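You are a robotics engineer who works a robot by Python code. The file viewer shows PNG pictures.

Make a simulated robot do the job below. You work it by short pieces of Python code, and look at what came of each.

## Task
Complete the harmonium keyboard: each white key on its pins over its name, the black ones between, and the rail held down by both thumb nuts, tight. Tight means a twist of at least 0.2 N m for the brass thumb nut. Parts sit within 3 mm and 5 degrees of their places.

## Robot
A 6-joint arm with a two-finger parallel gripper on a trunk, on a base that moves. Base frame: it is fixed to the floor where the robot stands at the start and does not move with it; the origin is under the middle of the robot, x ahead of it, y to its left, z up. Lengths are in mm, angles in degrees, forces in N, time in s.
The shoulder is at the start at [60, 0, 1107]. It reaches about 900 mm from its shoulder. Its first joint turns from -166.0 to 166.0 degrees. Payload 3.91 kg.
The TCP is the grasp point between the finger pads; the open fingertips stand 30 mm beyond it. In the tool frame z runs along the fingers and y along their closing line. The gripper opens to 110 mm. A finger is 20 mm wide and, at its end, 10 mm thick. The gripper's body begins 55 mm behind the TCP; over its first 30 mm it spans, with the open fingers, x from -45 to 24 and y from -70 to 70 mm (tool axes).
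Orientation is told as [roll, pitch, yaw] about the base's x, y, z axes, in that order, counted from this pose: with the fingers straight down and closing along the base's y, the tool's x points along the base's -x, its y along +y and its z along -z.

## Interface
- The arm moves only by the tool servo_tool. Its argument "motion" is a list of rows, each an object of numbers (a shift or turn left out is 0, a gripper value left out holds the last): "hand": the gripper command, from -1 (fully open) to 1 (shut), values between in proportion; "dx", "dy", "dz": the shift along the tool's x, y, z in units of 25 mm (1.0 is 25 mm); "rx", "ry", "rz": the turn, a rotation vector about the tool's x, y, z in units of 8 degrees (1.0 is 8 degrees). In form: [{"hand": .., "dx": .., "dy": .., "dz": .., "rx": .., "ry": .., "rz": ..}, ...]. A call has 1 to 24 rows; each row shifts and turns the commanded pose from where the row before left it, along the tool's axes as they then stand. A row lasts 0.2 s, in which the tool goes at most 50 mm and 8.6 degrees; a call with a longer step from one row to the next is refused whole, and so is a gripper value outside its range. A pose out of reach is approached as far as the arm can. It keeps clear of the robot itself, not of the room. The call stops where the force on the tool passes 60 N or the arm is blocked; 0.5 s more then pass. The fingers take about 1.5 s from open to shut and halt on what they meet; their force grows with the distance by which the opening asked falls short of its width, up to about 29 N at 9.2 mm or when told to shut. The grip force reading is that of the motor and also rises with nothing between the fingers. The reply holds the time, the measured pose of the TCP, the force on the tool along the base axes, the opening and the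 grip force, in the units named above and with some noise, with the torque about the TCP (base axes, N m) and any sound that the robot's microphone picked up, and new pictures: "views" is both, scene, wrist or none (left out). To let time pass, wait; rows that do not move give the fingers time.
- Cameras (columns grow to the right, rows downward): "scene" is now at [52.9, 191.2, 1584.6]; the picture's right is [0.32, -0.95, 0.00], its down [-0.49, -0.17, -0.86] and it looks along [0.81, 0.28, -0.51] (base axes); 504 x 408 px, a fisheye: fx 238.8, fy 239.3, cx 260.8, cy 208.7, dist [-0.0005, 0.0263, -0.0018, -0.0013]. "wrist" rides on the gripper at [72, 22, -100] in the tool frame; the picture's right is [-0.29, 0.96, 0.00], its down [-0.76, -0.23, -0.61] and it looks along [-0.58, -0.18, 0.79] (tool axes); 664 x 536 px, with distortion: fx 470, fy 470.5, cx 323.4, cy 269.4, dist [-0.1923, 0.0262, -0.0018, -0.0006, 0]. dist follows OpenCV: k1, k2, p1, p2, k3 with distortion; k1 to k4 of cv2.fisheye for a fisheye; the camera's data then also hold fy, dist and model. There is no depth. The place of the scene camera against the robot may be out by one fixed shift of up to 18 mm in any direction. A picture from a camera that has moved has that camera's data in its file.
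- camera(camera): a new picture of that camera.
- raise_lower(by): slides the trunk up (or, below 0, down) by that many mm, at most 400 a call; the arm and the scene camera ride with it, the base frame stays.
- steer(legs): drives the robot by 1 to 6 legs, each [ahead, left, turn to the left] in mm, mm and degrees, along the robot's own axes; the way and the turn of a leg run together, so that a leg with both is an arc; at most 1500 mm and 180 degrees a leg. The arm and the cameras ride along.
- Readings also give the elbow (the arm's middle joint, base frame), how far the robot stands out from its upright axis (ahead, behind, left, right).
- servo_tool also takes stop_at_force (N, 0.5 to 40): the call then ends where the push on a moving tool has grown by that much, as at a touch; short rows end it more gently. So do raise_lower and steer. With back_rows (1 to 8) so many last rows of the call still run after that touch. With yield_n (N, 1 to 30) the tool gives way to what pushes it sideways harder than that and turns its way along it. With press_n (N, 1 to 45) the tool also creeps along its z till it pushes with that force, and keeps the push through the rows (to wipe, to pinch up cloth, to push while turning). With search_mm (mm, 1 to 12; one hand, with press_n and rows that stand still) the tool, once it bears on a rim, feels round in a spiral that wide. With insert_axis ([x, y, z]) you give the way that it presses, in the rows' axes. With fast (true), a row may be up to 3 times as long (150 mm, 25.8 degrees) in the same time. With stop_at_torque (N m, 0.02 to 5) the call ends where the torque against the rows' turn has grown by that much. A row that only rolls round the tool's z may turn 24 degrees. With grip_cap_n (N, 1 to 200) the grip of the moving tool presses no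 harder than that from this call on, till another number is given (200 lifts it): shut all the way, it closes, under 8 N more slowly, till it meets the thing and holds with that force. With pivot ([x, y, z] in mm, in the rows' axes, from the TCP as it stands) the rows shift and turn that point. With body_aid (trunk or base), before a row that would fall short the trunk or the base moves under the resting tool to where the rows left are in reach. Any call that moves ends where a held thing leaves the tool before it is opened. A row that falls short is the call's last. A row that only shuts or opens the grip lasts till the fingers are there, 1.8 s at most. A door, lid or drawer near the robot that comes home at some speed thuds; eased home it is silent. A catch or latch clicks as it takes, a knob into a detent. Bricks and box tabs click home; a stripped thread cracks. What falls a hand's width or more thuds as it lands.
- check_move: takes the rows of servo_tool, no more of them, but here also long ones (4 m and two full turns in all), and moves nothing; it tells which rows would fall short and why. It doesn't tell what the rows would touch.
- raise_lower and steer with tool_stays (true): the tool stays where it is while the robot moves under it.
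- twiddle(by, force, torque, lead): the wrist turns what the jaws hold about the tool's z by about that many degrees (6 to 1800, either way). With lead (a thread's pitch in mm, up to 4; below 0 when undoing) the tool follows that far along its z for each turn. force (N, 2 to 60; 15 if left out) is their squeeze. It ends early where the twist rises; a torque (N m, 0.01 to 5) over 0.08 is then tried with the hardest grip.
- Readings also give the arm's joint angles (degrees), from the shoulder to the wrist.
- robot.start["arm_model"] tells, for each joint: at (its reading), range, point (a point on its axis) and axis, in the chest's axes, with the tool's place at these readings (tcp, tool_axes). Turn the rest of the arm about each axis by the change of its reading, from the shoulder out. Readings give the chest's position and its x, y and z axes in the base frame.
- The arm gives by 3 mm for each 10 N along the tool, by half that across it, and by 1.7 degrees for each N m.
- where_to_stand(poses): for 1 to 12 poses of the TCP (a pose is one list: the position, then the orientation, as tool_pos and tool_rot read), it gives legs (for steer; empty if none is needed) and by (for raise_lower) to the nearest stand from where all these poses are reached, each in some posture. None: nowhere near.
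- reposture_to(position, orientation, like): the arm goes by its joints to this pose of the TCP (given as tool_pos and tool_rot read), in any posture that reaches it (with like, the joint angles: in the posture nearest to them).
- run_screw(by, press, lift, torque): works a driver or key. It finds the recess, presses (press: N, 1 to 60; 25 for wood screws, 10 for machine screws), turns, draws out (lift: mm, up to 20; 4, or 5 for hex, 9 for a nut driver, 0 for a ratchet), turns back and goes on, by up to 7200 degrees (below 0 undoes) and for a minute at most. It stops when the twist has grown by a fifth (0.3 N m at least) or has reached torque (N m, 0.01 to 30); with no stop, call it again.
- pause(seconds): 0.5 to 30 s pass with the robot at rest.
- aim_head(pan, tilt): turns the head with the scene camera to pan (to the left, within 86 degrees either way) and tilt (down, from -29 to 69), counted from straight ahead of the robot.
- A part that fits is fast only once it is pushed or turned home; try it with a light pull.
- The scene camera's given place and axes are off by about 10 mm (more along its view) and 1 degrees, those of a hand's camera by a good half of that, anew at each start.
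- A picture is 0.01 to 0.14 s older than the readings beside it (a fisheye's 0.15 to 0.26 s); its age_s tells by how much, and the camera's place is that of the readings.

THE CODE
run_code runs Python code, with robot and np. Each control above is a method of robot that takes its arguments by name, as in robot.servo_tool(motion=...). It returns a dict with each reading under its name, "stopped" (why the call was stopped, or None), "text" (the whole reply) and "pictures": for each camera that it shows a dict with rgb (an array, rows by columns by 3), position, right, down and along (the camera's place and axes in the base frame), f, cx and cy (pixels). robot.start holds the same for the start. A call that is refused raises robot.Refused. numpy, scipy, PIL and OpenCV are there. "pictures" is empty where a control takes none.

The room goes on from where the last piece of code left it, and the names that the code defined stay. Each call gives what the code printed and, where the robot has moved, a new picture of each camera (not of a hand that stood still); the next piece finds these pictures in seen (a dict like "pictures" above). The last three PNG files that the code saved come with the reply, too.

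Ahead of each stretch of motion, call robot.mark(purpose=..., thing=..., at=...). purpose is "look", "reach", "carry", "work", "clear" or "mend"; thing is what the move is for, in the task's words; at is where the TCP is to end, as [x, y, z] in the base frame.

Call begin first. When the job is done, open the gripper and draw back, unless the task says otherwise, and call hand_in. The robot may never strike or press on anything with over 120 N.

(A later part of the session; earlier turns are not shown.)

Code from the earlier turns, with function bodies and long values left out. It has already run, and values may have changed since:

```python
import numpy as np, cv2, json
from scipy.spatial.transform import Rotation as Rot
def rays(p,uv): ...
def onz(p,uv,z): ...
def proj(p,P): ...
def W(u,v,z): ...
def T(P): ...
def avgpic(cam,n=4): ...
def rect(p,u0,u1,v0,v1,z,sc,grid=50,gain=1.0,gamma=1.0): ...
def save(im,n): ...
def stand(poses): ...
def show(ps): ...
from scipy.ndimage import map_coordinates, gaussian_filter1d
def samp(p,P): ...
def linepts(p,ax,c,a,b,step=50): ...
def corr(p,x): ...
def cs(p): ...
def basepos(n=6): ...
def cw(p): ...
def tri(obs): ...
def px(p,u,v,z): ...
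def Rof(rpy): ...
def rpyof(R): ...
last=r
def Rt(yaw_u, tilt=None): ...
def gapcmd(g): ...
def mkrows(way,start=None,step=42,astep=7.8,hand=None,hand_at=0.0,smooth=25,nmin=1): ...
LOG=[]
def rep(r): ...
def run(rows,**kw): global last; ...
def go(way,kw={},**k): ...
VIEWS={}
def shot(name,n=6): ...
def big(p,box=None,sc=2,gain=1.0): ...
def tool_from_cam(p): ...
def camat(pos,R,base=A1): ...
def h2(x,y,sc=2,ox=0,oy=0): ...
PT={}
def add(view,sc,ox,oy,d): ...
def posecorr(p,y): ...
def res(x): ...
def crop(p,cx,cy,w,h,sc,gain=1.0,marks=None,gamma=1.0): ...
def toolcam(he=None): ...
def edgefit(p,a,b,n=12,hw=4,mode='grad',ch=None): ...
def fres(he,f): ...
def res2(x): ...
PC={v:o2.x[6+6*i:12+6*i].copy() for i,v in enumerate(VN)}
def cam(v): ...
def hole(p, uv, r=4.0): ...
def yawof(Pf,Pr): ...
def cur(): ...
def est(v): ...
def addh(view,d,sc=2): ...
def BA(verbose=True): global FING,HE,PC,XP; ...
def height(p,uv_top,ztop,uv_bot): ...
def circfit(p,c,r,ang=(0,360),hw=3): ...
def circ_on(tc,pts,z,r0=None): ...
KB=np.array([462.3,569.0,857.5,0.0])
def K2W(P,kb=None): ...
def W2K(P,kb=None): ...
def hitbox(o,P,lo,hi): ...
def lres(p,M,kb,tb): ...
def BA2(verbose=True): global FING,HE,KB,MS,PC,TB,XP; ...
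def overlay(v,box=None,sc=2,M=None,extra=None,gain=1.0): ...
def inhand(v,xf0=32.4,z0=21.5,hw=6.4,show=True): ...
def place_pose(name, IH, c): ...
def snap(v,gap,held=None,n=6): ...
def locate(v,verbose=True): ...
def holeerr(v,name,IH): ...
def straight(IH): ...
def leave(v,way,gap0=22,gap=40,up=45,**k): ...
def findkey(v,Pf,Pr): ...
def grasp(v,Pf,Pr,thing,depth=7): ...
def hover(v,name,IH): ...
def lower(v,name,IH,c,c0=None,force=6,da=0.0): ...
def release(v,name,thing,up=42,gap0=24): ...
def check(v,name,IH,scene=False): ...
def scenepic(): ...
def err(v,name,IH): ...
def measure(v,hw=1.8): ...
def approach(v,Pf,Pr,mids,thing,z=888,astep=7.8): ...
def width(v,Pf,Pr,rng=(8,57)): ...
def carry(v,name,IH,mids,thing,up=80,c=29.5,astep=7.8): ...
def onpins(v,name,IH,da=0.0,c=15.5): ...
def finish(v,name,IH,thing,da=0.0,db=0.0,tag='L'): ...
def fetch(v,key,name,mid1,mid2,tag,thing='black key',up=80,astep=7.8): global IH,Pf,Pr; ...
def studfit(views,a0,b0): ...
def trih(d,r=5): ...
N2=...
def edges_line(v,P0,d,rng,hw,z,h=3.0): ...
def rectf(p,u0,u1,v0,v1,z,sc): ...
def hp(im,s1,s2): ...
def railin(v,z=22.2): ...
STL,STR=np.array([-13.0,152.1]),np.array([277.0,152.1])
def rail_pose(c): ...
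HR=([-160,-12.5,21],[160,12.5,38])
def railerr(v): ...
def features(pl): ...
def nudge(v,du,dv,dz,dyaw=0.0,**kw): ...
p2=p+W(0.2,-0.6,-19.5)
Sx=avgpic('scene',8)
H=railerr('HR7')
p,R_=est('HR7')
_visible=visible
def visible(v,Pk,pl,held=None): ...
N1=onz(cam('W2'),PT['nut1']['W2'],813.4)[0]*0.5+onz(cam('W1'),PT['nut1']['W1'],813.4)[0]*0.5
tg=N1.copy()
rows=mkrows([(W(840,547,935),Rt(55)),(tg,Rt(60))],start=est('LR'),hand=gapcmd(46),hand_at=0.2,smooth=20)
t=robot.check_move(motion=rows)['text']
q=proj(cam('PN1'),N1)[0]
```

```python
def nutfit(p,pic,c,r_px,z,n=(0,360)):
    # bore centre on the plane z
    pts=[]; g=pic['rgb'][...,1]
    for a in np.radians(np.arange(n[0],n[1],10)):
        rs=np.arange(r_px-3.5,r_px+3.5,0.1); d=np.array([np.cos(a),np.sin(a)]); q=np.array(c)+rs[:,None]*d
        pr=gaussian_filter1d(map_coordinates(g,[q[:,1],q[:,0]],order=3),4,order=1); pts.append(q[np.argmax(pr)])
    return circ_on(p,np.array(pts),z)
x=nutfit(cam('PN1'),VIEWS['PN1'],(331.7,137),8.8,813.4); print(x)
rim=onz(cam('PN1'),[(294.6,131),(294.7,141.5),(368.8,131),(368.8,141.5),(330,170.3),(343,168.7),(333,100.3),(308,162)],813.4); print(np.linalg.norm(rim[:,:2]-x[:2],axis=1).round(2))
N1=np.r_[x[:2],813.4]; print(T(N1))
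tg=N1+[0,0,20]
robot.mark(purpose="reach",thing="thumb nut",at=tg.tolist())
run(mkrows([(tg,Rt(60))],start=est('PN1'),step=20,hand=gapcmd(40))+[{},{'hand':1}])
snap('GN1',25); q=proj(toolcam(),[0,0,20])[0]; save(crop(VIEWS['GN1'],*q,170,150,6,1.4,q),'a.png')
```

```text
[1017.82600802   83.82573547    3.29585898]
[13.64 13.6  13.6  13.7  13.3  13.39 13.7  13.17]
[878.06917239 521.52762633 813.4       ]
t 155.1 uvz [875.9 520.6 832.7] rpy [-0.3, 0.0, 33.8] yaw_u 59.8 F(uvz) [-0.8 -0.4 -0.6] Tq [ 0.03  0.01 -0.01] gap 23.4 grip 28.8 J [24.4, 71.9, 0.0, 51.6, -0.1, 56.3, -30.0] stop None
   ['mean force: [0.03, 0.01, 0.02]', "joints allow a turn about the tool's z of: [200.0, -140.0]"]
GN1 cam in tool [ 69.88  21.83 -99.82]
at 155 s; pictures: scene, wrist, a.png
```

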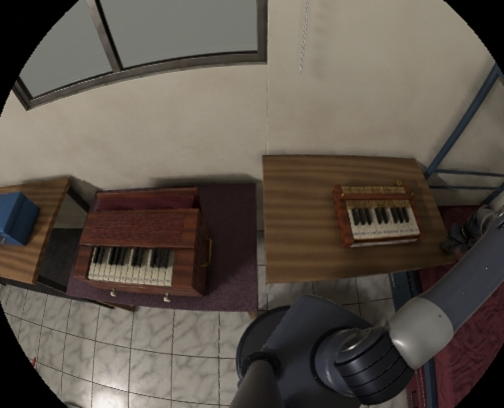

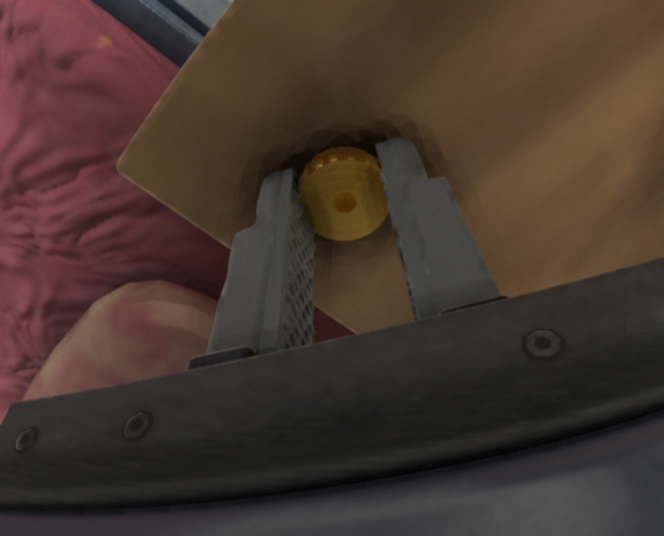

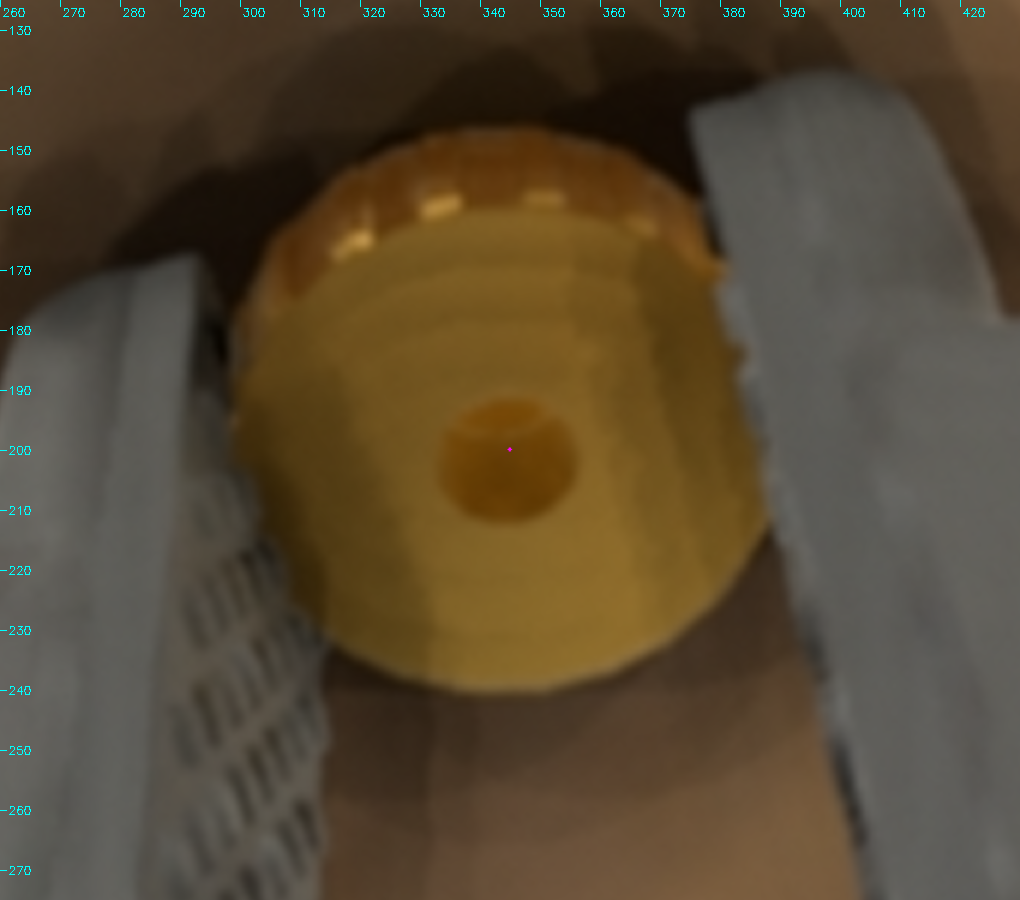

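```python
def rimpts(p,pic,c3,r,angs,z,hw=1.2):
    pts=[]; g=pic['rgb'][...,1]-pic['rgb'][...,2]
    for a in np.radians(angs):
        rs=np.arange(r-hw,r+hw,0.03); q=proj(p,np.c_[c3[0]+rs*np.cos(a),c3[1]+rs*np.sin(a),rs*0+z])
        pr=gaussian_filter1d(map_coordinates(g,[q[:,1],q[:,0]],order=1),6,order=1); pts.append(q[np.argmin(pr)])
    return np.array(pts)
pp=rimpts(cam('PN1'),VIEWS['PN1'],x,13.3,np.arange(34-45,34+45,3),813.4); RN=np.linalg.norm(onz(cam('PN1'),pp,813.4)[:,:2]-x[:2],axis=1).mean(); RB=x[2]; print('rim',RN)
def nutin(v,z0=20.0,fix=False):
    tc=toolcam(); pic=VIEWS[v]; q=proj(tc,[-0.5,0,z0])[0]; z=z0
    c=hole(dict(rgb=pic['rgb'][...,[1,1,1]]),q,14)[0]
    a=nutfit(tc,pic,c,10.8,z)
    pp=rimpts(tc,pic,a,13.3,np.arange(180-42,180+42,3),z)
    r=np.linalg.norm(onz(tc,pp,z)[:,:2]-a[:2],axis=1).mean()
    z2=tc['position'][2]+(z-tc['position'][2])*RN/r
    print('bore',a.round(2),'rim',r.round(2),'z by rim',z2.round(2),'z by bore',(tc['position'][2]+(z-tc['position'][2])*RB/a[2]).round(2))
    return np.array([a[0],a[1],z])
NH=nutin('GN1',20.0); print(est('GN1')[0][2]-813.4, last['tool_pos'][2]-813.4)
def nut_pose(S,c_top,R,NH):
    P=K2W([*S,c_top])[0]; return P-R@NH,R
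def nuterr(v,S,NH):
    tp,tR=est(v); H=W2K(tp+tR@NH)[0]-[*S,0]; print('nut top centre minus stud',H.round(2)); return H
HN=([-15,-15,19],[15,15,35])
pos,R=nut_pose(STR,27+13.8+5,Rt(60),NH); p,R_=est('GN1')
rows=mkrows([(p+[0,0,60],R_),(pos+W(20,-30,25),R),(pos+[0,0,14],R),(pos,R)],start=(p,R_),step=36,smooth=15)+[{},{}]
t=robot.check_move(motion=rows)['text']; print(len(rows),t); assert 'every row' in t
robot.mark(purpose="carry",thing="thumb nut",at=nut_pose(STR,40,R,NH)[0].tolist())
run(rows)
snap('HN1',25,HN)['rail']=True; locate('HN1'); NH=nutin('HN1',20.0); nuterr('HN1',STR,NH)
save(overlay('HN1',None,2,MS['HN1'],proj(cam('HN1'),K2W([(*STR,12.3),(*STR,27)]))),'a.png')
```

```text
rim 12.980000000154613
bore [-0.69 -0.31  3.35] rim 13.02 z by rim 19.66 z by bore 18.08
19.22117233386757 19.300000000000068
13 every row is in reach
t 158.2 uvz [738.6 720.4 923.9] rpy [0.3, 0.0, 34.2] yaw_u 60.2 F(uvz) [-0.2 -0.3  0.5] Tq [-0.01  0.03  0.01] gap 23.3 grip 28.8 J [2.0, 67.1, 0.0, 43.5, 0.2, 69.5, -8.2] stop None
   ['mean force: [-0.17, 0.3, -0.63]', "joints allow a turn about the tool's z of: [180.0, -160.0]"]
HN1 cam in tool [  70.22   20.32 -101.29]
locate HN1 [-0.03  0.01  0.03 -1.03  0.19 -1.82] n 33 med 0.17 sd [0.12 0.11 0.1  0.38 0.39 0.43]
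bore [-0.53 -0.24  3.25] rim 13.12 z by rim 18.71 z by bore 21.52
nut top centre minus stud [ 0.96 -1.04 45.75]
at 158 s; pictures: scene, wrist, a.png
```

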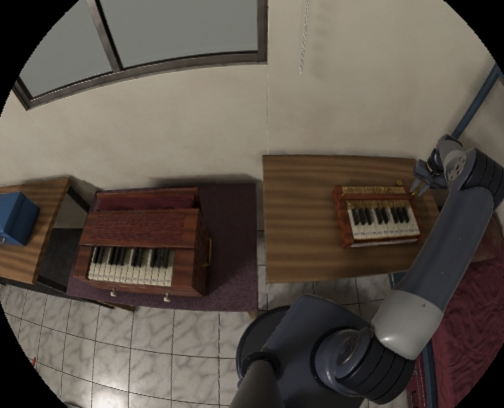

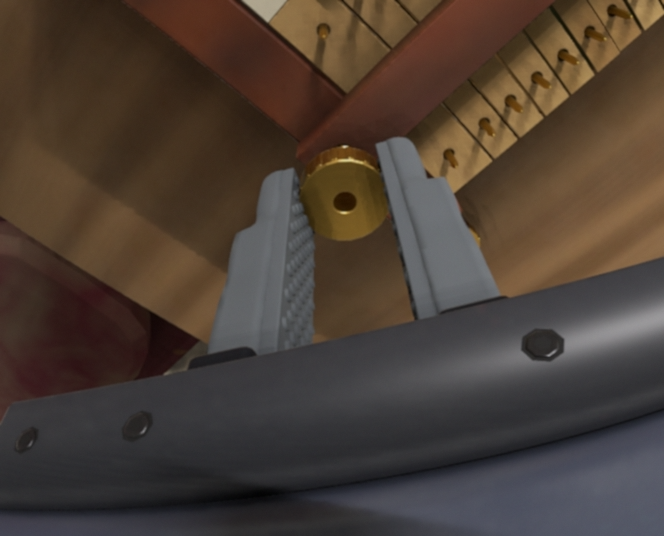

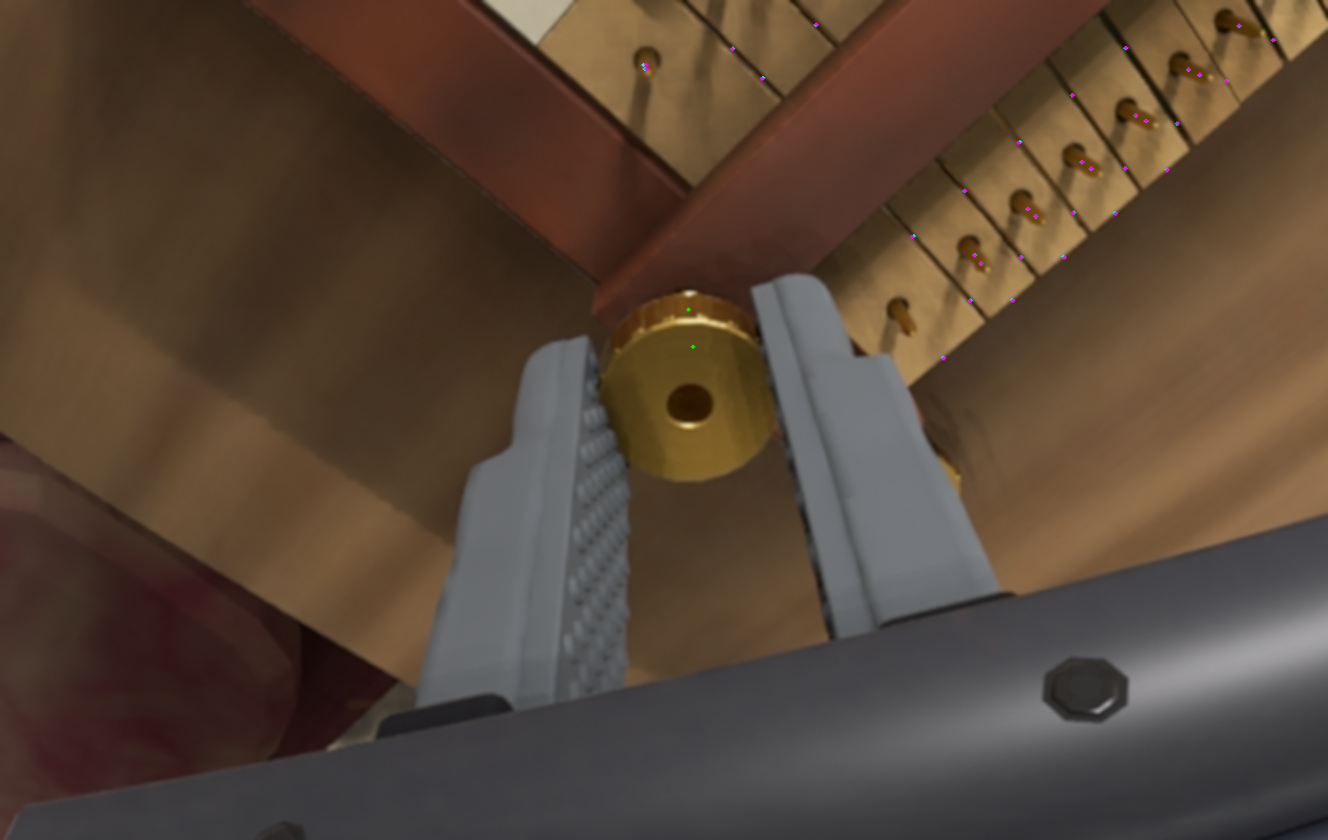

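```python
NH=nutin('HN1',19.4); H=nuterr('HN1',STR,NH)
p,R_=est('HN1'); p1=p+W(-H[0],-H[1],43.5-H[2]); p2=p1+[0,0,-9]
run(mkrows([(p1,R_)],start=(p,R_),nmin=2)+mkrows([(p2,R_)],start=(p1,R_),step=1.8),stop_at_force=4)
snap('HN2',25,HN)['rail']=True; locate('HN2'); NH2=nutin('HN2',19.4); nuterr('HN2',STR,NH2)
q=proj(toolcam(),[0,0,20])[0]; save(crop(VIEWS['HN2'],*q,170,150,6,1.2),'a.png')
```

```text
bore [-0.2  -0.18  3.24] rim 13.06 z by rim 18.7 z by bore 21.52
nut top centre minus stud [ 0.74 -1.3  46.35]
t 160.1 uvz [738.4 720.5 918.3] rpy [0.3, 0.0, 34.2] yaw_u 60.2 F(uvz) [-0.5  1.  -0.1] Tq [ 0.04 -0.    0.03] gap 23.3 grip 29.1 J [1.9, 67.5, 0.0, 43.8, 0.2, 68.7, -8.1] stop stopped in row 7: the force on the tool changed by as much as was asked; the commanded pose now lies on the row's line, as far along as the tool got
   ["joints allow a turn about the tool's z of: [180.0, -160.0]", "stopped in row 7: the force on the tool changed by as much as was asked; the commanded pose now lies on the row's line, as far along as the tool got"]
HN2 cam in tool [  72.68   21.14 -100.09]
locate HN2 [-0.02 -0.01  0.01  0.11  0.6  -0.82] n 33 med 0.27 sd [0.12 0.11 0.09 0.36 0.35 0.37]
bore [-0.2  -0.18  3.25] rim 13.05 z by rim 18.77 z by bore 21.03
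nut top centre minus stud [-0.22 -2.04 40.75]
at 160 s; pictures: scene, wrist, a.png
```

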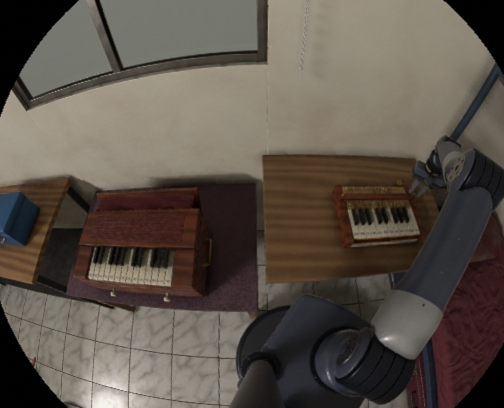

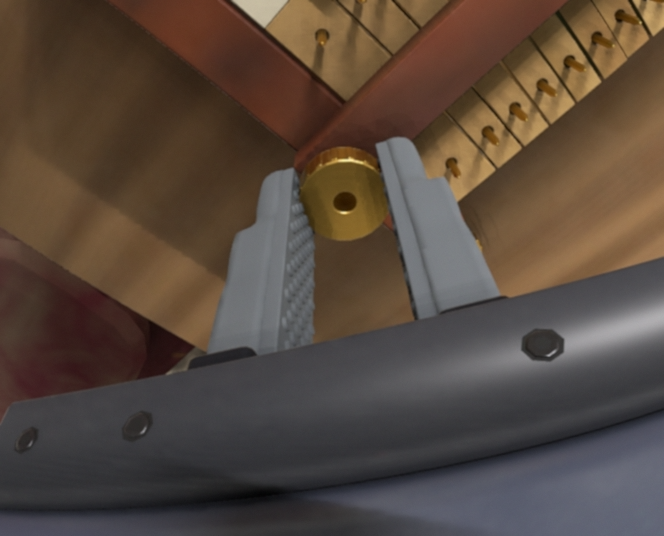

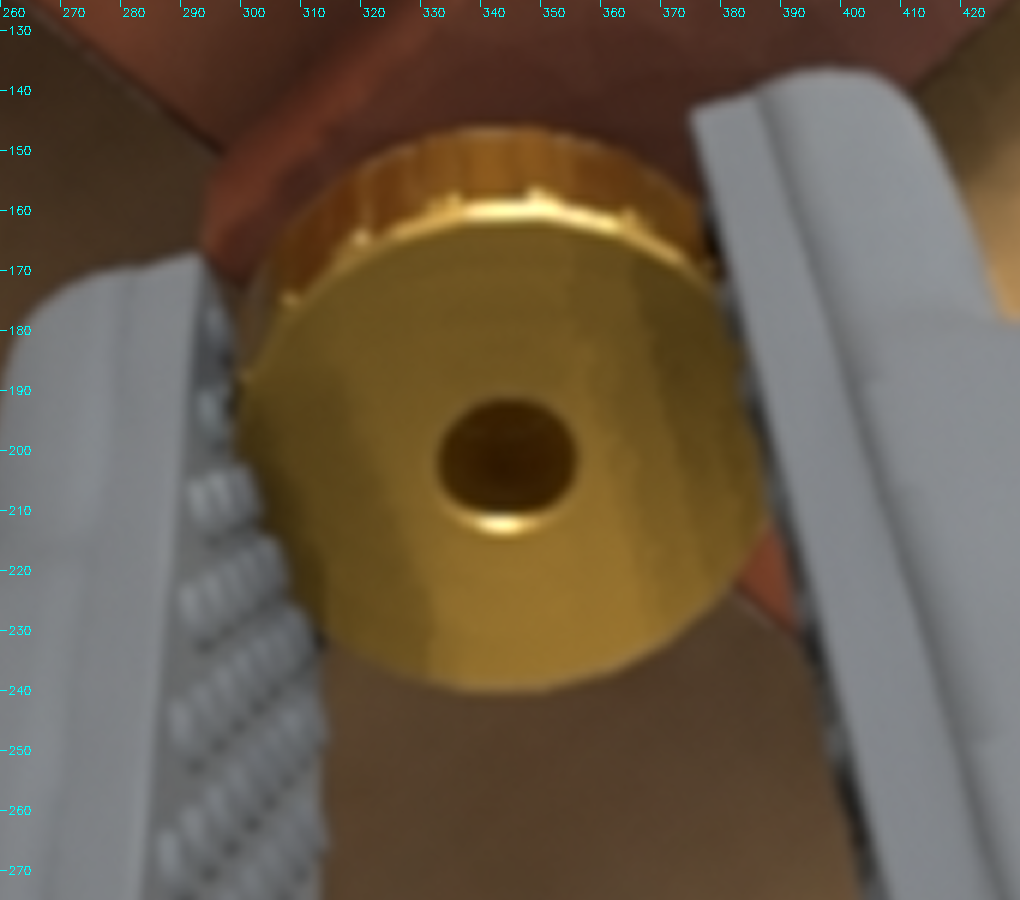

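```python
nudge('HN2',0.2,1.9,0.8)
snap('HN3',25,HN)['rail']=True; locate('HN3'); H=nuterr('HN3',STR,NH)
```

```text
t 160.9 uvz [737.5 722.7 917.7] rpy [0.3, 0.0, 34.3] yaw_u 60.3 F(uvz) [0.1 0.7 0. ] Tq [-0.03  0.01 -0.03] gap 23.3 grip 28.7 J [1.8, 67.8, 0.0, 43.2, 0.2, 69.1, -8.0] stop None
   ["joints allow a turn about the tool's z of: [180.0, -160.0]"]
HN3 cam in tool [  72.09   20.65 -100.49]
locate HN3 [-0.02  0.    0.03  0.13  0.94 -1.05] n 32 med 0.21 sd [0.12 0.11 0.1  0.36 0.35 0.37]
nut top centre minus stud [-0.57  0.67 40.24]
at 161 s; pictures: scene, wrist
```

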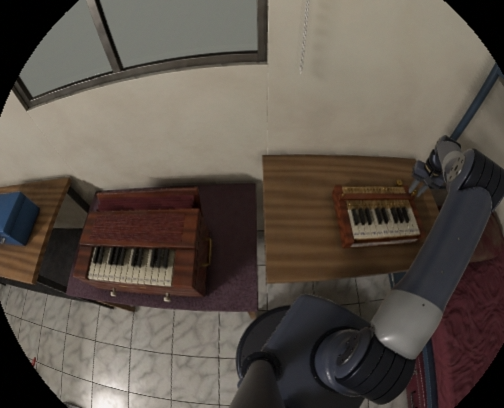

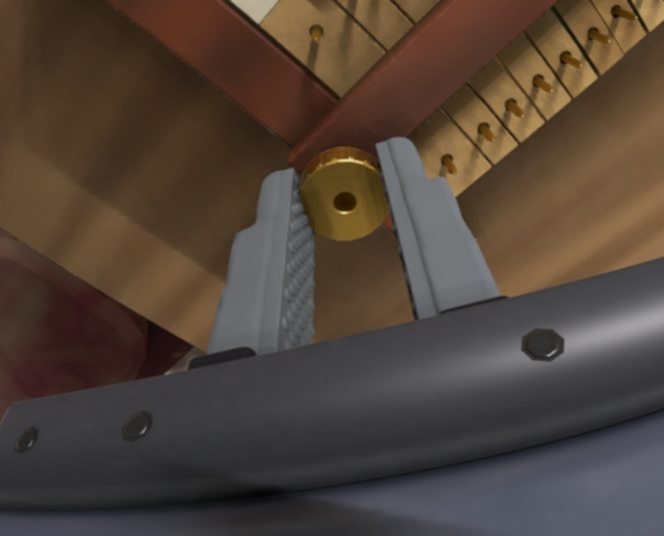

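```python
p,R_=est('HN3'); p1=p+W(0.45,-0.4,-0.6); p2=p1+[0,0,-7]
run(mkrows([(p1,R_)],start=(p,R_),nmin=1)+mkrows([(p2,R_)],start=(p1,R_),step=1.5),stop_at_force=5)
snap('HN4',25,HN)['rail']=True; locate('HN4'); NH2=nutin('HN4',19.4); H=nuterr('HN4',STR,NH2)
```

```text
t 162.5 uvz [738.5 721.9 910.4] rpy [0.3, 0.0, 34.2] yaw_u 60.2 F(uvz) [ 0.1  0.5 -0.5] Tq [0.   0.01 0.01] gap 23.3 grip 28.9 J [1.8, 68.4, 0.0, 43.2, 0.2, 68.4, -8.0] stop None
   ["joints allow a turn about the tool's z of: [180.0, -160.0]"]
HN4 cam in tool [  70.79   21.79 -100.09]
locate HN4 [-0.03 -0.   -0.01 -0.28 -0.1  -0.1 ] n 34 med 0.25 sd [0.12 0.11 0.1  0.34 0.34 0.36]
bore [-0.21 -0.18  3.25] rim 13.05 z by rim 18.73 z by bore 21.15
nut top centre minus stud [3.00e-02 3.30e-01 3.34e+01]
at 163 s; pictures: scene, wrist
```

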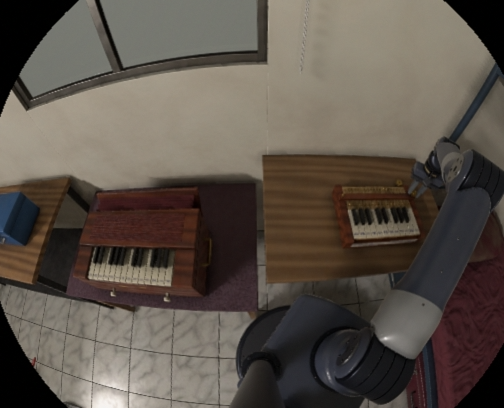

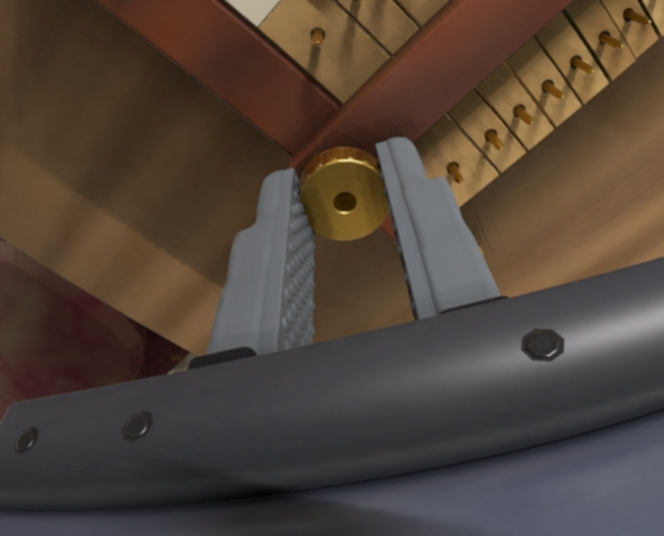

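```python
p,R_=est('HN4')
run(mkrows([(p+[0,0,-8.5],R_)],start=(p,R_),step=1.7),stop_at_force=5)
snap('HN5',25,HN)['rail']=True; locate('HN5'); NH2=nutin('HN5',19.4); H=nuterr('HN5',STR,NH2)
q=proj(toolcam(),[0,0,20])[0]; save(crop(VIEWS['HN5'],*q,170,150,6,1.2),'a.png')
```

```text
t 163.9 uvz [737.9 721.4 906.1] rpy [0.3, -0.1, 34.2] yaw_u 60.2 F(uvz) [-0.6  0.1 -0.1] Tq [ 0.08 -0.02 -0.03] gap 23.3 grip 28.6 J [1.9, 68.8, 0.0, 43.3, 0.2, 67.9, -8.1] stop stopped in row 5: the force on the tool changed by as much as was asked; the commanded pose now lies on the row's line, as far along as the tool got
   ["joints allow a turn about the tool's z of: [180.0, -160.0]", "stopped in row 5: the force on the tool changed by as much as was asked; the commanded pose now lies on the row's line, as far along as the tool got"]
HN5 cam in tool [  69.95   21.34 -100.51]
locate HN5 [-0.03  0.01  0.01 -0.4  -0.57 -0.13] n 31 med 0.19 sd [0.12 0.11 0.1  0.34 0.37 0.4 ]
bore [-0.24 -0.21  3.23] rim 12.98 z by rim 19.36 z by bore 21.9
nut top centre minus stud [ 0.43  0.11 29.57]
at 164 s; pictures: scene, wrist, a.png
```

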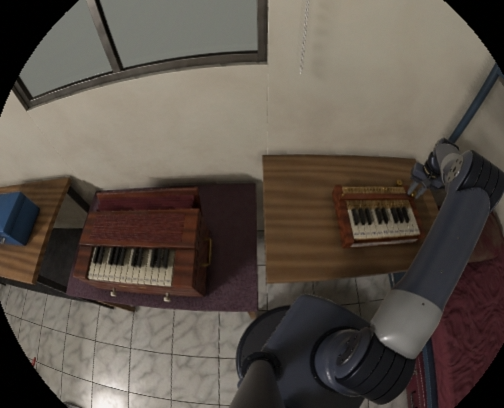

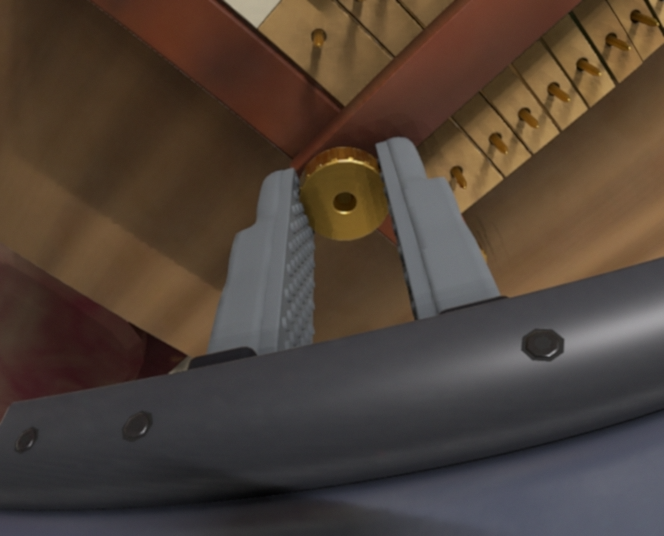

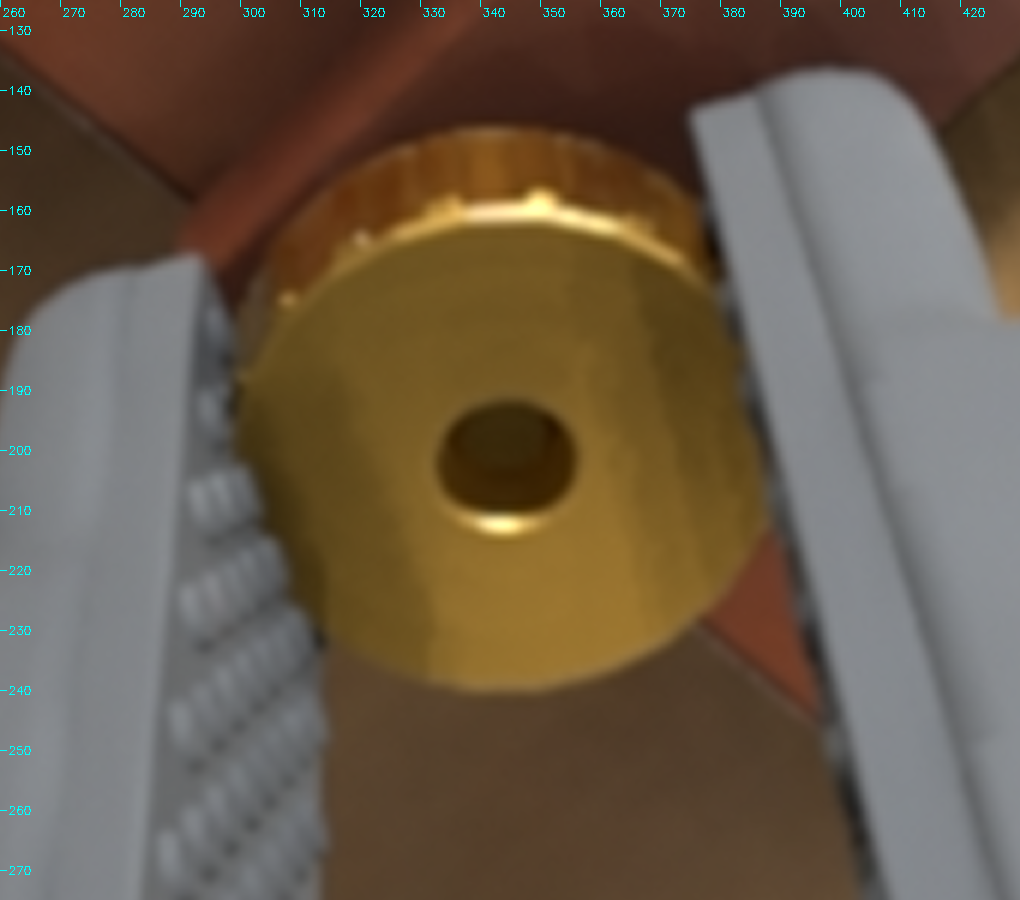

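```python
robot.mark(purpose="work",thing="thumb nut",at=(est('HN5')[0]-[0,0,3.3]).tolist())
last=robot.twiddle(by=1440,force=15,torque=0.3,lead=1.0); LOG.append(last); print(last['text']); rep(last)
snap('TN1',last['finger_gap'])['rail']=True; save(big(VIEWS['TN1']),'a.png')
```

```text
t: 231.0
tool_pos: [979.1, 325.6, 902.3]
tool_rot: [-0.5, 0.7, -126.2]
ft_force: [0.0, -0.1, 0.3]
mean force: [0.15, -0.14, -0.12]
wrist_torque: [0.0, -0.01, -0.03]
finger_gap: 37.3
grasp_force: 0.2
joint angles: [2.1, 68.8, 0.0, 43.8, 0.9, 67.0, 151.9]
elbow: [710.6, 189.9, 1265.7]
trunk travel left (down, up): [-547.0, 43.0]
robot x, y, heading: [358.9, 19.2, 28.3]
stands out: [788.0, 296.0, 296.0, 296.0]
chest position: [363.5, 17.3, 1107.0]
chest axes: [[0.8818, 0.4717, -0.0013], [-0.4717, 0.8818, -0.0004], [0.001, 0.001, 1.0]]
head pan, tilt: [34.9, 59.9]
fingers rolled: 1240.0
strokes: 8
t 231.0 uvz [737.3 721.9 902.3] rpy [-0.5, 0.7, -126.2] yaw_u -100.2 F(uvz) [ 0.  -0.1  0.3] Tq [ 0.   -0.01 -0.03] gap 37.3 grip 0.2 J [2.1, 68.8, 0.0, 43.8, 0.9, 67.0, 151.9] stop None
   ['mean force: [0.15, -0.14, -0.12]', 'fingers rolled: 1240.0', 'strokes: 8']
TN1 cam in tool [  72.27   24.21 -101.14]
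at 231 s; pictures: scene, wrist, a.png
```

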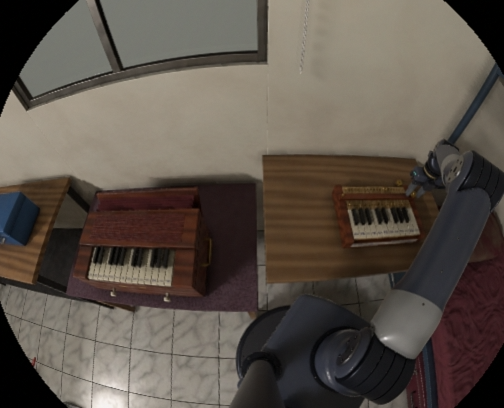

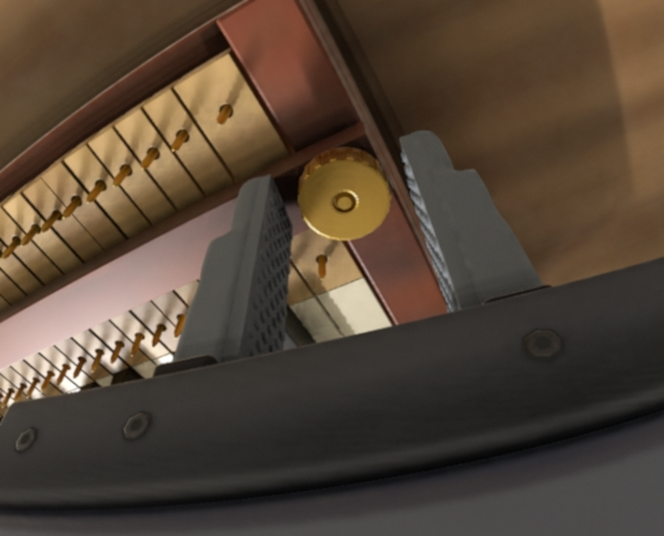

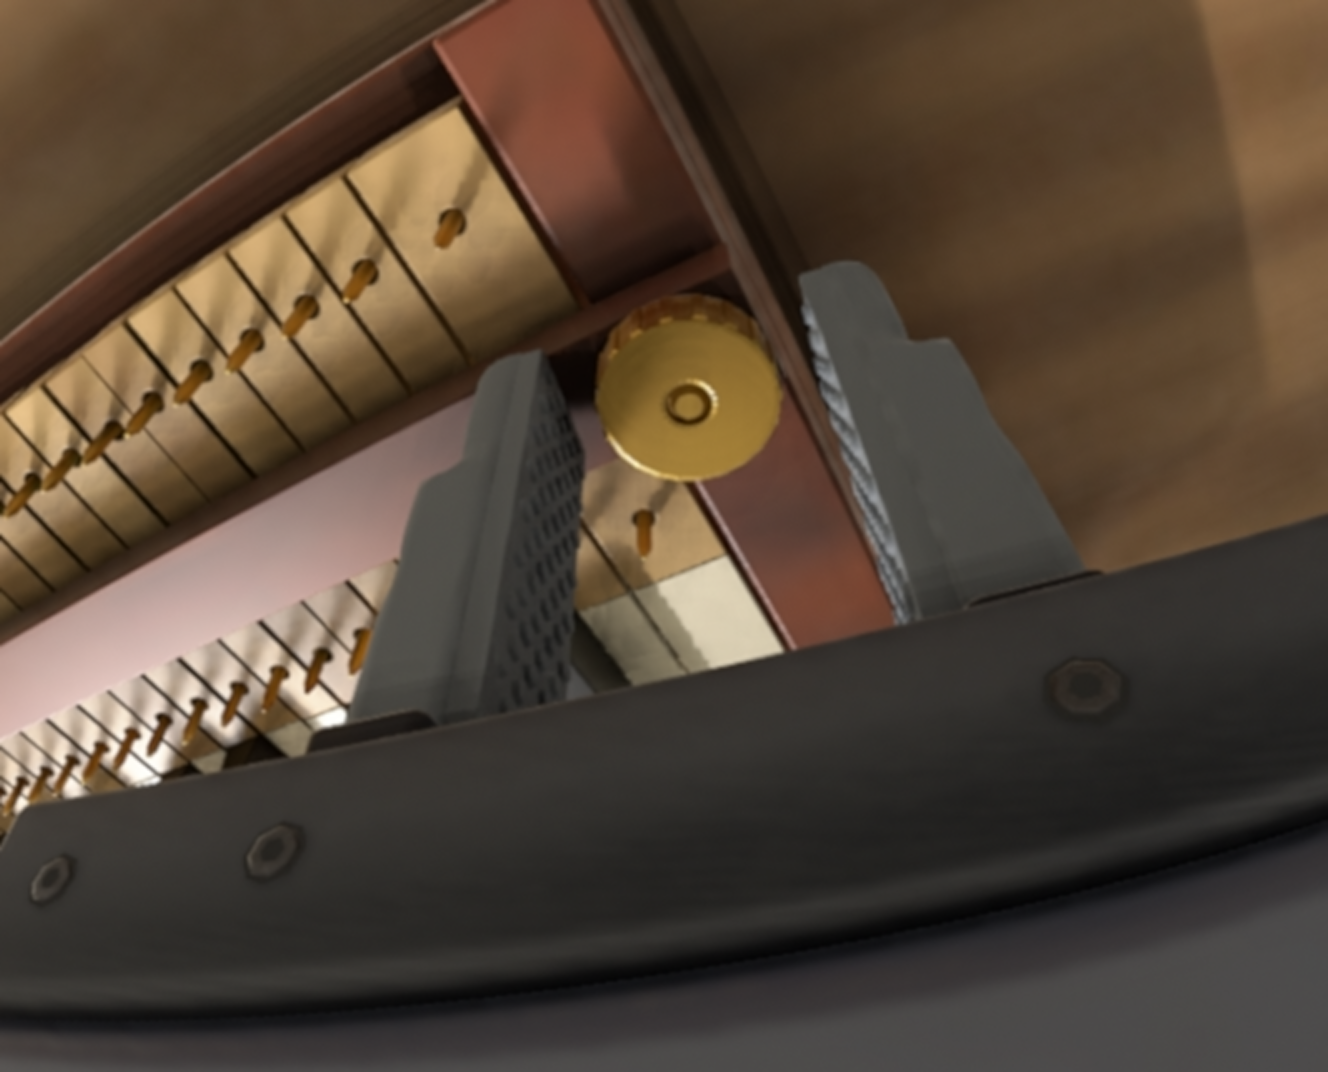

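```python
robot.mark(purpose="work",thing="thumb nut",at=(est('TN1')[0]-[0,0,0.5]).tolist())
last=robot.twiddle(by=720,force=15,torque=0.3,lead=1.0); LOG.append(last); print(last['text']); rep(last)
snap('TN2',last['finger_gap'])['rail']=True; save(big(VIEWS['TN2']),'a.png')
```

```text
t: 263.2
tool_pos: [978.6, 325.7, 902.1]
tool_rot: [0.5, 0.1, -34.5]
ft_force: [-1.2, 0.1, -0.1]
mean force: [-0.06, -0.06, -0.26]
wrist_torque: [0.02, 0.01, -0.01]
finger_gap: 37.2
grasp_force: 0.0
joint angles: [1.9, 68.7, 0.0, 44.0, 0.5, 66.9, 60.6]
elbow: [710.2, 190.8, 1267.5]
trunk travel left (down, up): [-547.0, 43.0]
robot x, y, heading: [358.9, 19.1, 28.3]
stands out: [750.0, 296.0, 296.0, 296.0]
chest position: [363.5, 17.2, 1107.0]
chest axes: [[0.8818, 0.4716, -0.0013], [-0.4716, 0.8818, -0.0004], [0.001, 0.001, 1.0]]
head pan, tilt: [34.9, 59.9]
fingers rolled: 267.0
strokes: 4
stopped: the twist at the wrist rose to the torque asked for
t 263.2 uvz [736.8 721.7 902.1] rpy [0.5, 0.1, -34.5] yaw_u -8.5 F(uvz) [-1.1 -0.4 -0.1] Tq [ 0.01  0.02 -0.01] gap 37.2 grip 0.0 J [1.9, 68.7, 0.0, 44.0, 0.5, 66.9, 60.6] stop the twist at the wrist rose to the torque asked for
   ['mean force: [-0.06, -0.06, -0.26]', 'fingers rolled: 267.0', 'strokes: 4']
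TN2 cam in tool [  69.12   21.22 -102.5 ]
at 263 s; pictures: scene, wrist, a.png
```

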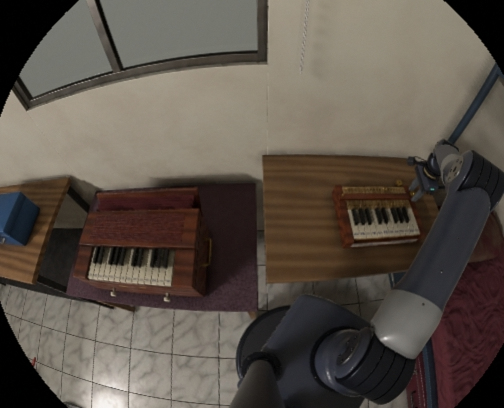

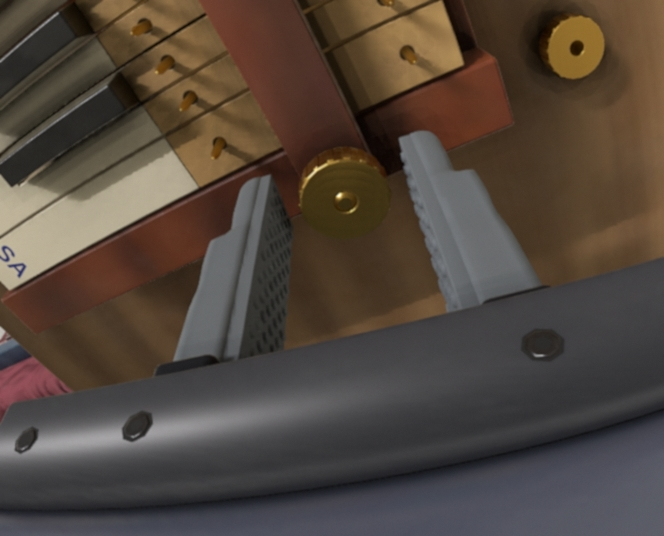

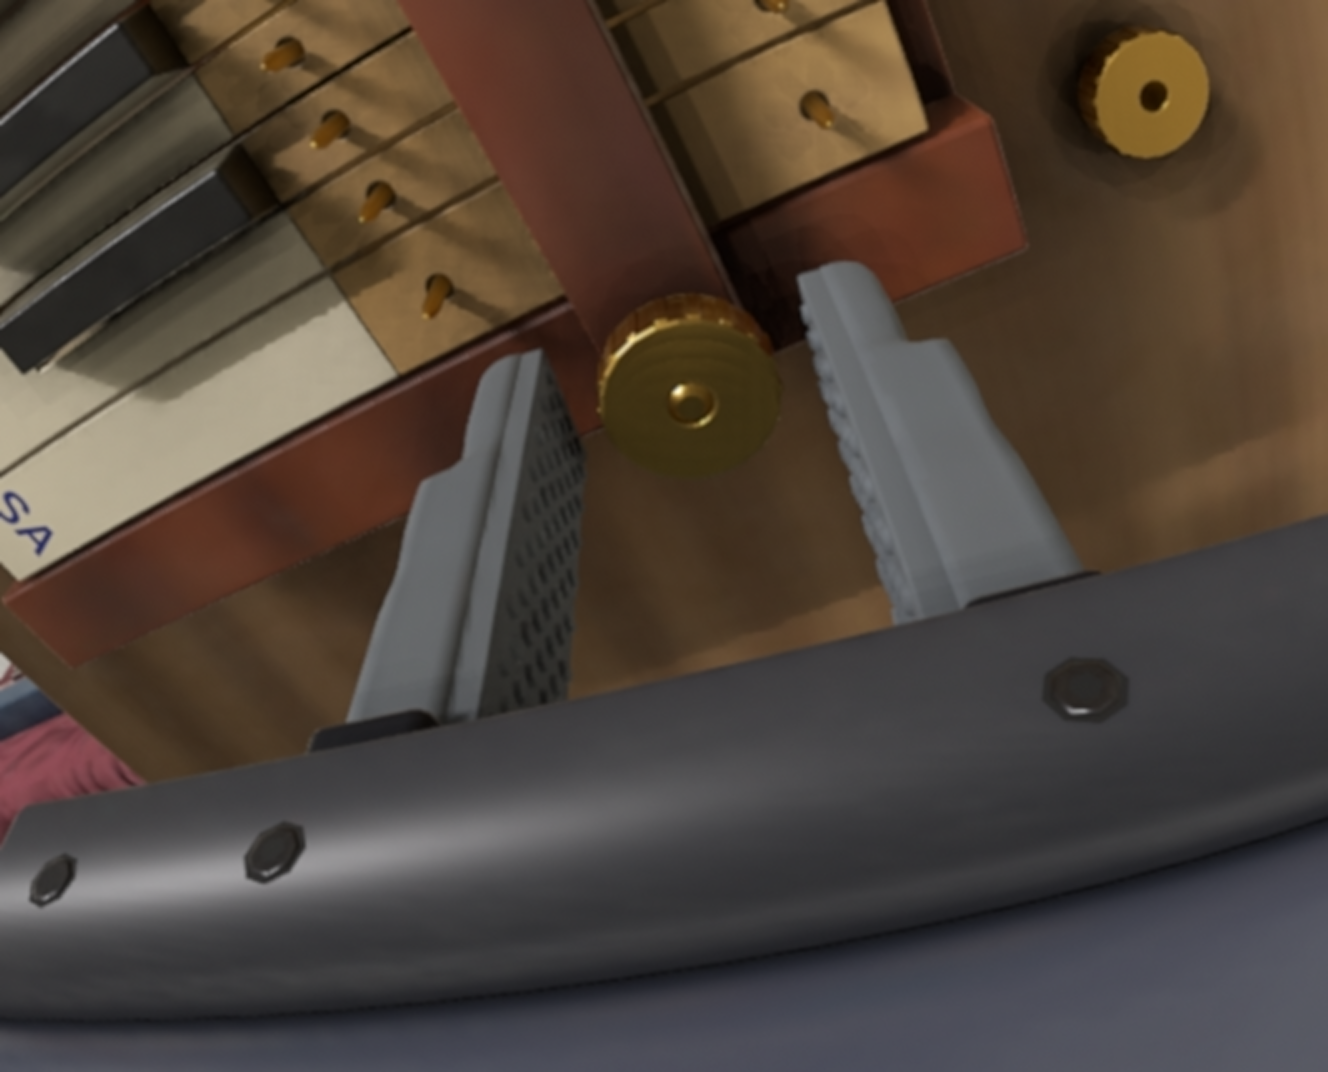

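```python
locate('TN2'); xx=onz(cam('TN2'),hole(VIEWS['TN2'],h2(1153,96),9)[0],813.3)[0]; print(T(xx),T(N2))
LEAN=10.0; YN=56.5
def Rlean(y,l):
    R=Rt(y); Ra=R@Rot.from_rotvec([0,np.radians(-l),0]).as_matrix()
    return Ra
RL=Rlean(YN,LEAN); print('tool z in uvz',T(RL[:,2]))
N2=np.r_[N2[:2],813.3]
gp=N2-RL[:,2]*21.0
pre=gp-RL[:,2]*45
p,R_=est('TN2')
rows=mkrows([(p+[0,0,32],R_),(W(742,795,925),Rlean(YN-8,LEAN*0.9)),(pre,RL)],start=(p,R_),step=30,smooth=12)
rows[3]['hand']=gapcmd(42)
print(len(rows),robot.check_move(motion=rows+mkrows([(gp,RL)],start=(pre,RL)))['text'])
```

```text
locate TN2 [-0.01 -0.    0.07  0.37  1.52 -1.9 ] n 25 med 0.24 sd [0.12 0.12 0.08 0.31 0.31 0.31]
[751.28936694 825.10251154 813.3       ] [752.20017564 825.05849154 813.33173178]
tool z in uvz [ 0.09584285  0.14480275 -0.98480775]
12 every row is in reach
at 263 s; pictures: scene, wrist
```

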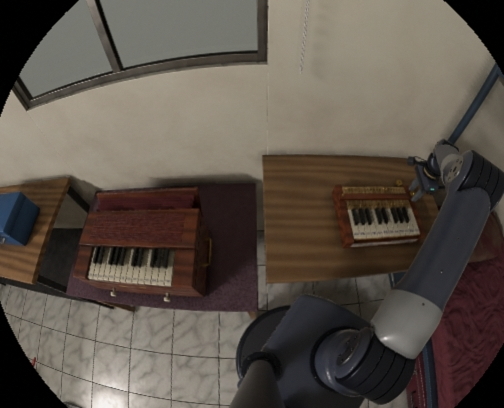

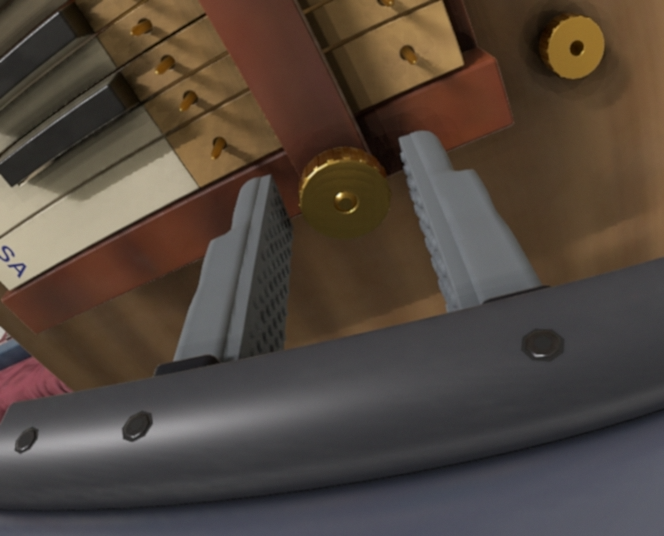

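```python
rows1=mkrows([(p+[0,0,26],R_)],start=(p,R_),step=15)
rows2=mkrows([(W(742,795,926),Rlean(YN-8,LEAN*0.9)),(pre,RL)],start=(p+[0,0,26],R_),step=30,smooth=12,hand=gapcmd(42))
robot.mark(purpose="clear",thing="thumb nut",at=(p+[0,0,26]).tolist())
run(rows1)
robot.mark(purpose="reach",thing="second thumb nut",at=gp.tolist())
run(rows2+[{}])
snap('PN2',42)['rail']=True; locate('PN2'); q=proj(cam('PN2'),N2)[0]; print(q); save(overlay('PN2',None,2,MS['PN2'],[q]),'a.png')
```

```text
t 264.1 uvz [737.6 720.8 928.6] rpy [0.5, 0.1, -34.5] yaw_u -8.5 F(uvz) [-0.1  0.   0.2] Tq [ 0.   -0.01  0.  ] gap 37.2 grip 0.0 J [1.9, 66.5, 0.0, 43.7, 0.5, 69.3, 60.7] stop None
   ["joints allow a turn about the tool's z of: [110.0, -230.0]"]
t 266.8 uvz [743.8 813.6 879. ] rpy [0.1, -9.8, 30.4] yaw_u 56.4 F(uvz) [ 0.6 -0.1  0. ] Tq [-0.    0.03 -0.02] gap 42.2 grip 0.1 J [-2.3, 80.7, 0.0, 24.0, 0.3, 65.5, 0.0] stop None
   ["joints allow a turn about the tool's z of: [170.0, -170.0]"]
PN2 cam in tool [ 70.45  22.05 -99.1 ]
Traceback (most recent call last):
  File "code84", line 8, in <module>
    snap('PN2',42)['rail']=True; locate('PN2'); q=proj(cam('PN2'),N2)[0]; print(q); save(overlay('PN2',None,2,MS['PN2'],[q]),'a.png')
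                                 ~~~~~~^^^^^^^
  File "code24", line 36, in locate
    o=least_squares(lambda y:np.r_[y[:3]/0.12,y[3:]/1.5,lres(posecorr(corr(VIEWS[v],HE),y),M,KB,TB)/0.6],PC[v],loss='soft_l1')
  File "code24", line 36, in <lambda>
    o=least_squares(lambda y:np.r_[y[:3]/0.12,y[3:]/1.5,lres(posecorr(corr(VIEWS[v],HE),y),M,KB,TB)/0.6],PC[v],loss='soft_l1')
                                                        ~~~~^^^^^^^^^^^^^^^^^^^^^^^^^^^^^^^^^^^^^^^
  File "code23", line 81, in lres
    for t,b in zip(TAGS,tb): X[tg==t,1]+=b
                             ~^^^^^^^^^
IndexError: too many indices for array: array is 1-dimensional, but 2 were indexed
at 267 s; pictures: scene, wrist
```

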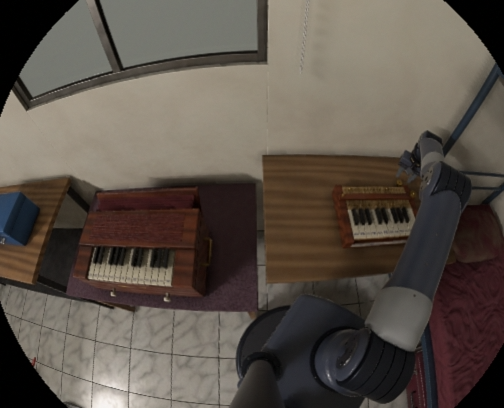

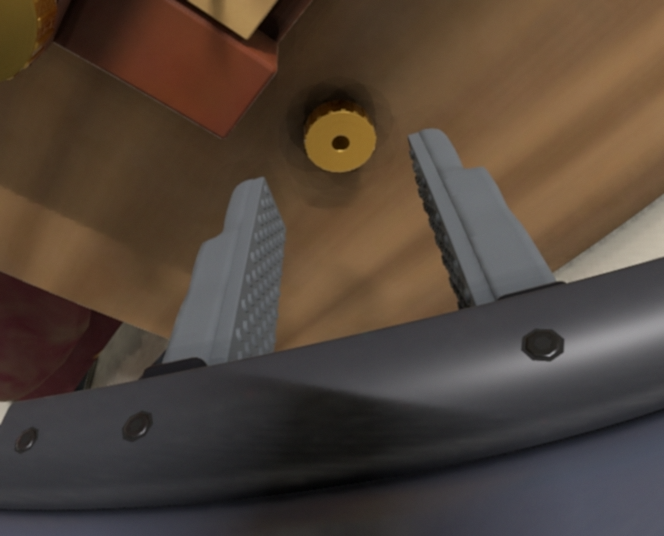

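```python
PC.pop('PN2',None)
x2=nutfit(cam('PN2'),VIEWS['PN2'],(340.3,143),8.2,813.3); Nn=np.r_[x2[:2],813.3]; print(x2,T(Nn),T(N2))
pp=rimpts(cam('PN2'),VIEWS['PN2'],x2,13.2,np.arange(30-45,30+45,3),813.3); print('rim',np.linalg.norm(onz(cam('PN2'),pp,813.3)[:,:2]-x2[:2],axis=1).mean())
assert np.linalg.norm(Nn-N2)<3
gp=Nn-RL[:,2]*21.0
robot.mark(purpose="reach",thing="second thumb nut",at=gp.tolist())
run(mkrows([(gp,RL)],start=est('PN2'),step=14,hand=gapcmd(38))+[{}],stop_at_force=10)
assert not last['stopped']
run([{'hand':1}])
snap('GN2',25); q=proj(toolcam(),[0,0,21])[0]; save(crop(VIEWS['GN2'],*q,170,150,6,1.3,q),'a.png'); a,b=est('GN2'); print(T(gp),T(a),rpyof(b))
```

```text
[1037.63256494  412.94131424    3.1243997 ] [751.59641413 826.01737214 813.3       ] [752.20017564 825.05849154 813.3       ]
rim 12.941000000147183
t 269.0 uvz [750.1 822.8 832.3] rpy [0.0, -10.3, 30.4] yaw_u 56.4 F(uvz) [-0.5 -0.4 -0.2] Tq [ 0.02 -0.   -0.01] gap 38.2 grip 0.1 J [-2.4, 88.2, 0.0, 16.1, 0.0, 65.4, 0.1] stop None
   ["joints allow a turn about the tool's z of: [170.0, -170.0]"]
t 269.8 uvz [749.9 823.7 834.1] rpy [-0.1, -10.1, 30.5] yaw_u 56.5 F(uvz) [-0.9  0.2 -0.3] Tq [-0.02  0.01 -0.02] gap 24.4 grip 29.2 J [-2.5, 88.1, 0.0, 16.2, 0.0, 65.4, 0.2] stop None
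   ['mean force: [0.18, 0.02, -0.1]', "joints allow a turn about the tool's z of: [170.0, -170.0]"]
GN2 cam in tool [ 71.64  21.96 -98.63]
[749.58371425 822.97651432 833.98096281] [750.43963364 824.54350481 833.21104749] [  0.08151809 -10.40096897  30.33596652]
at 270 s; pictures: scene, wrist, a.png
```

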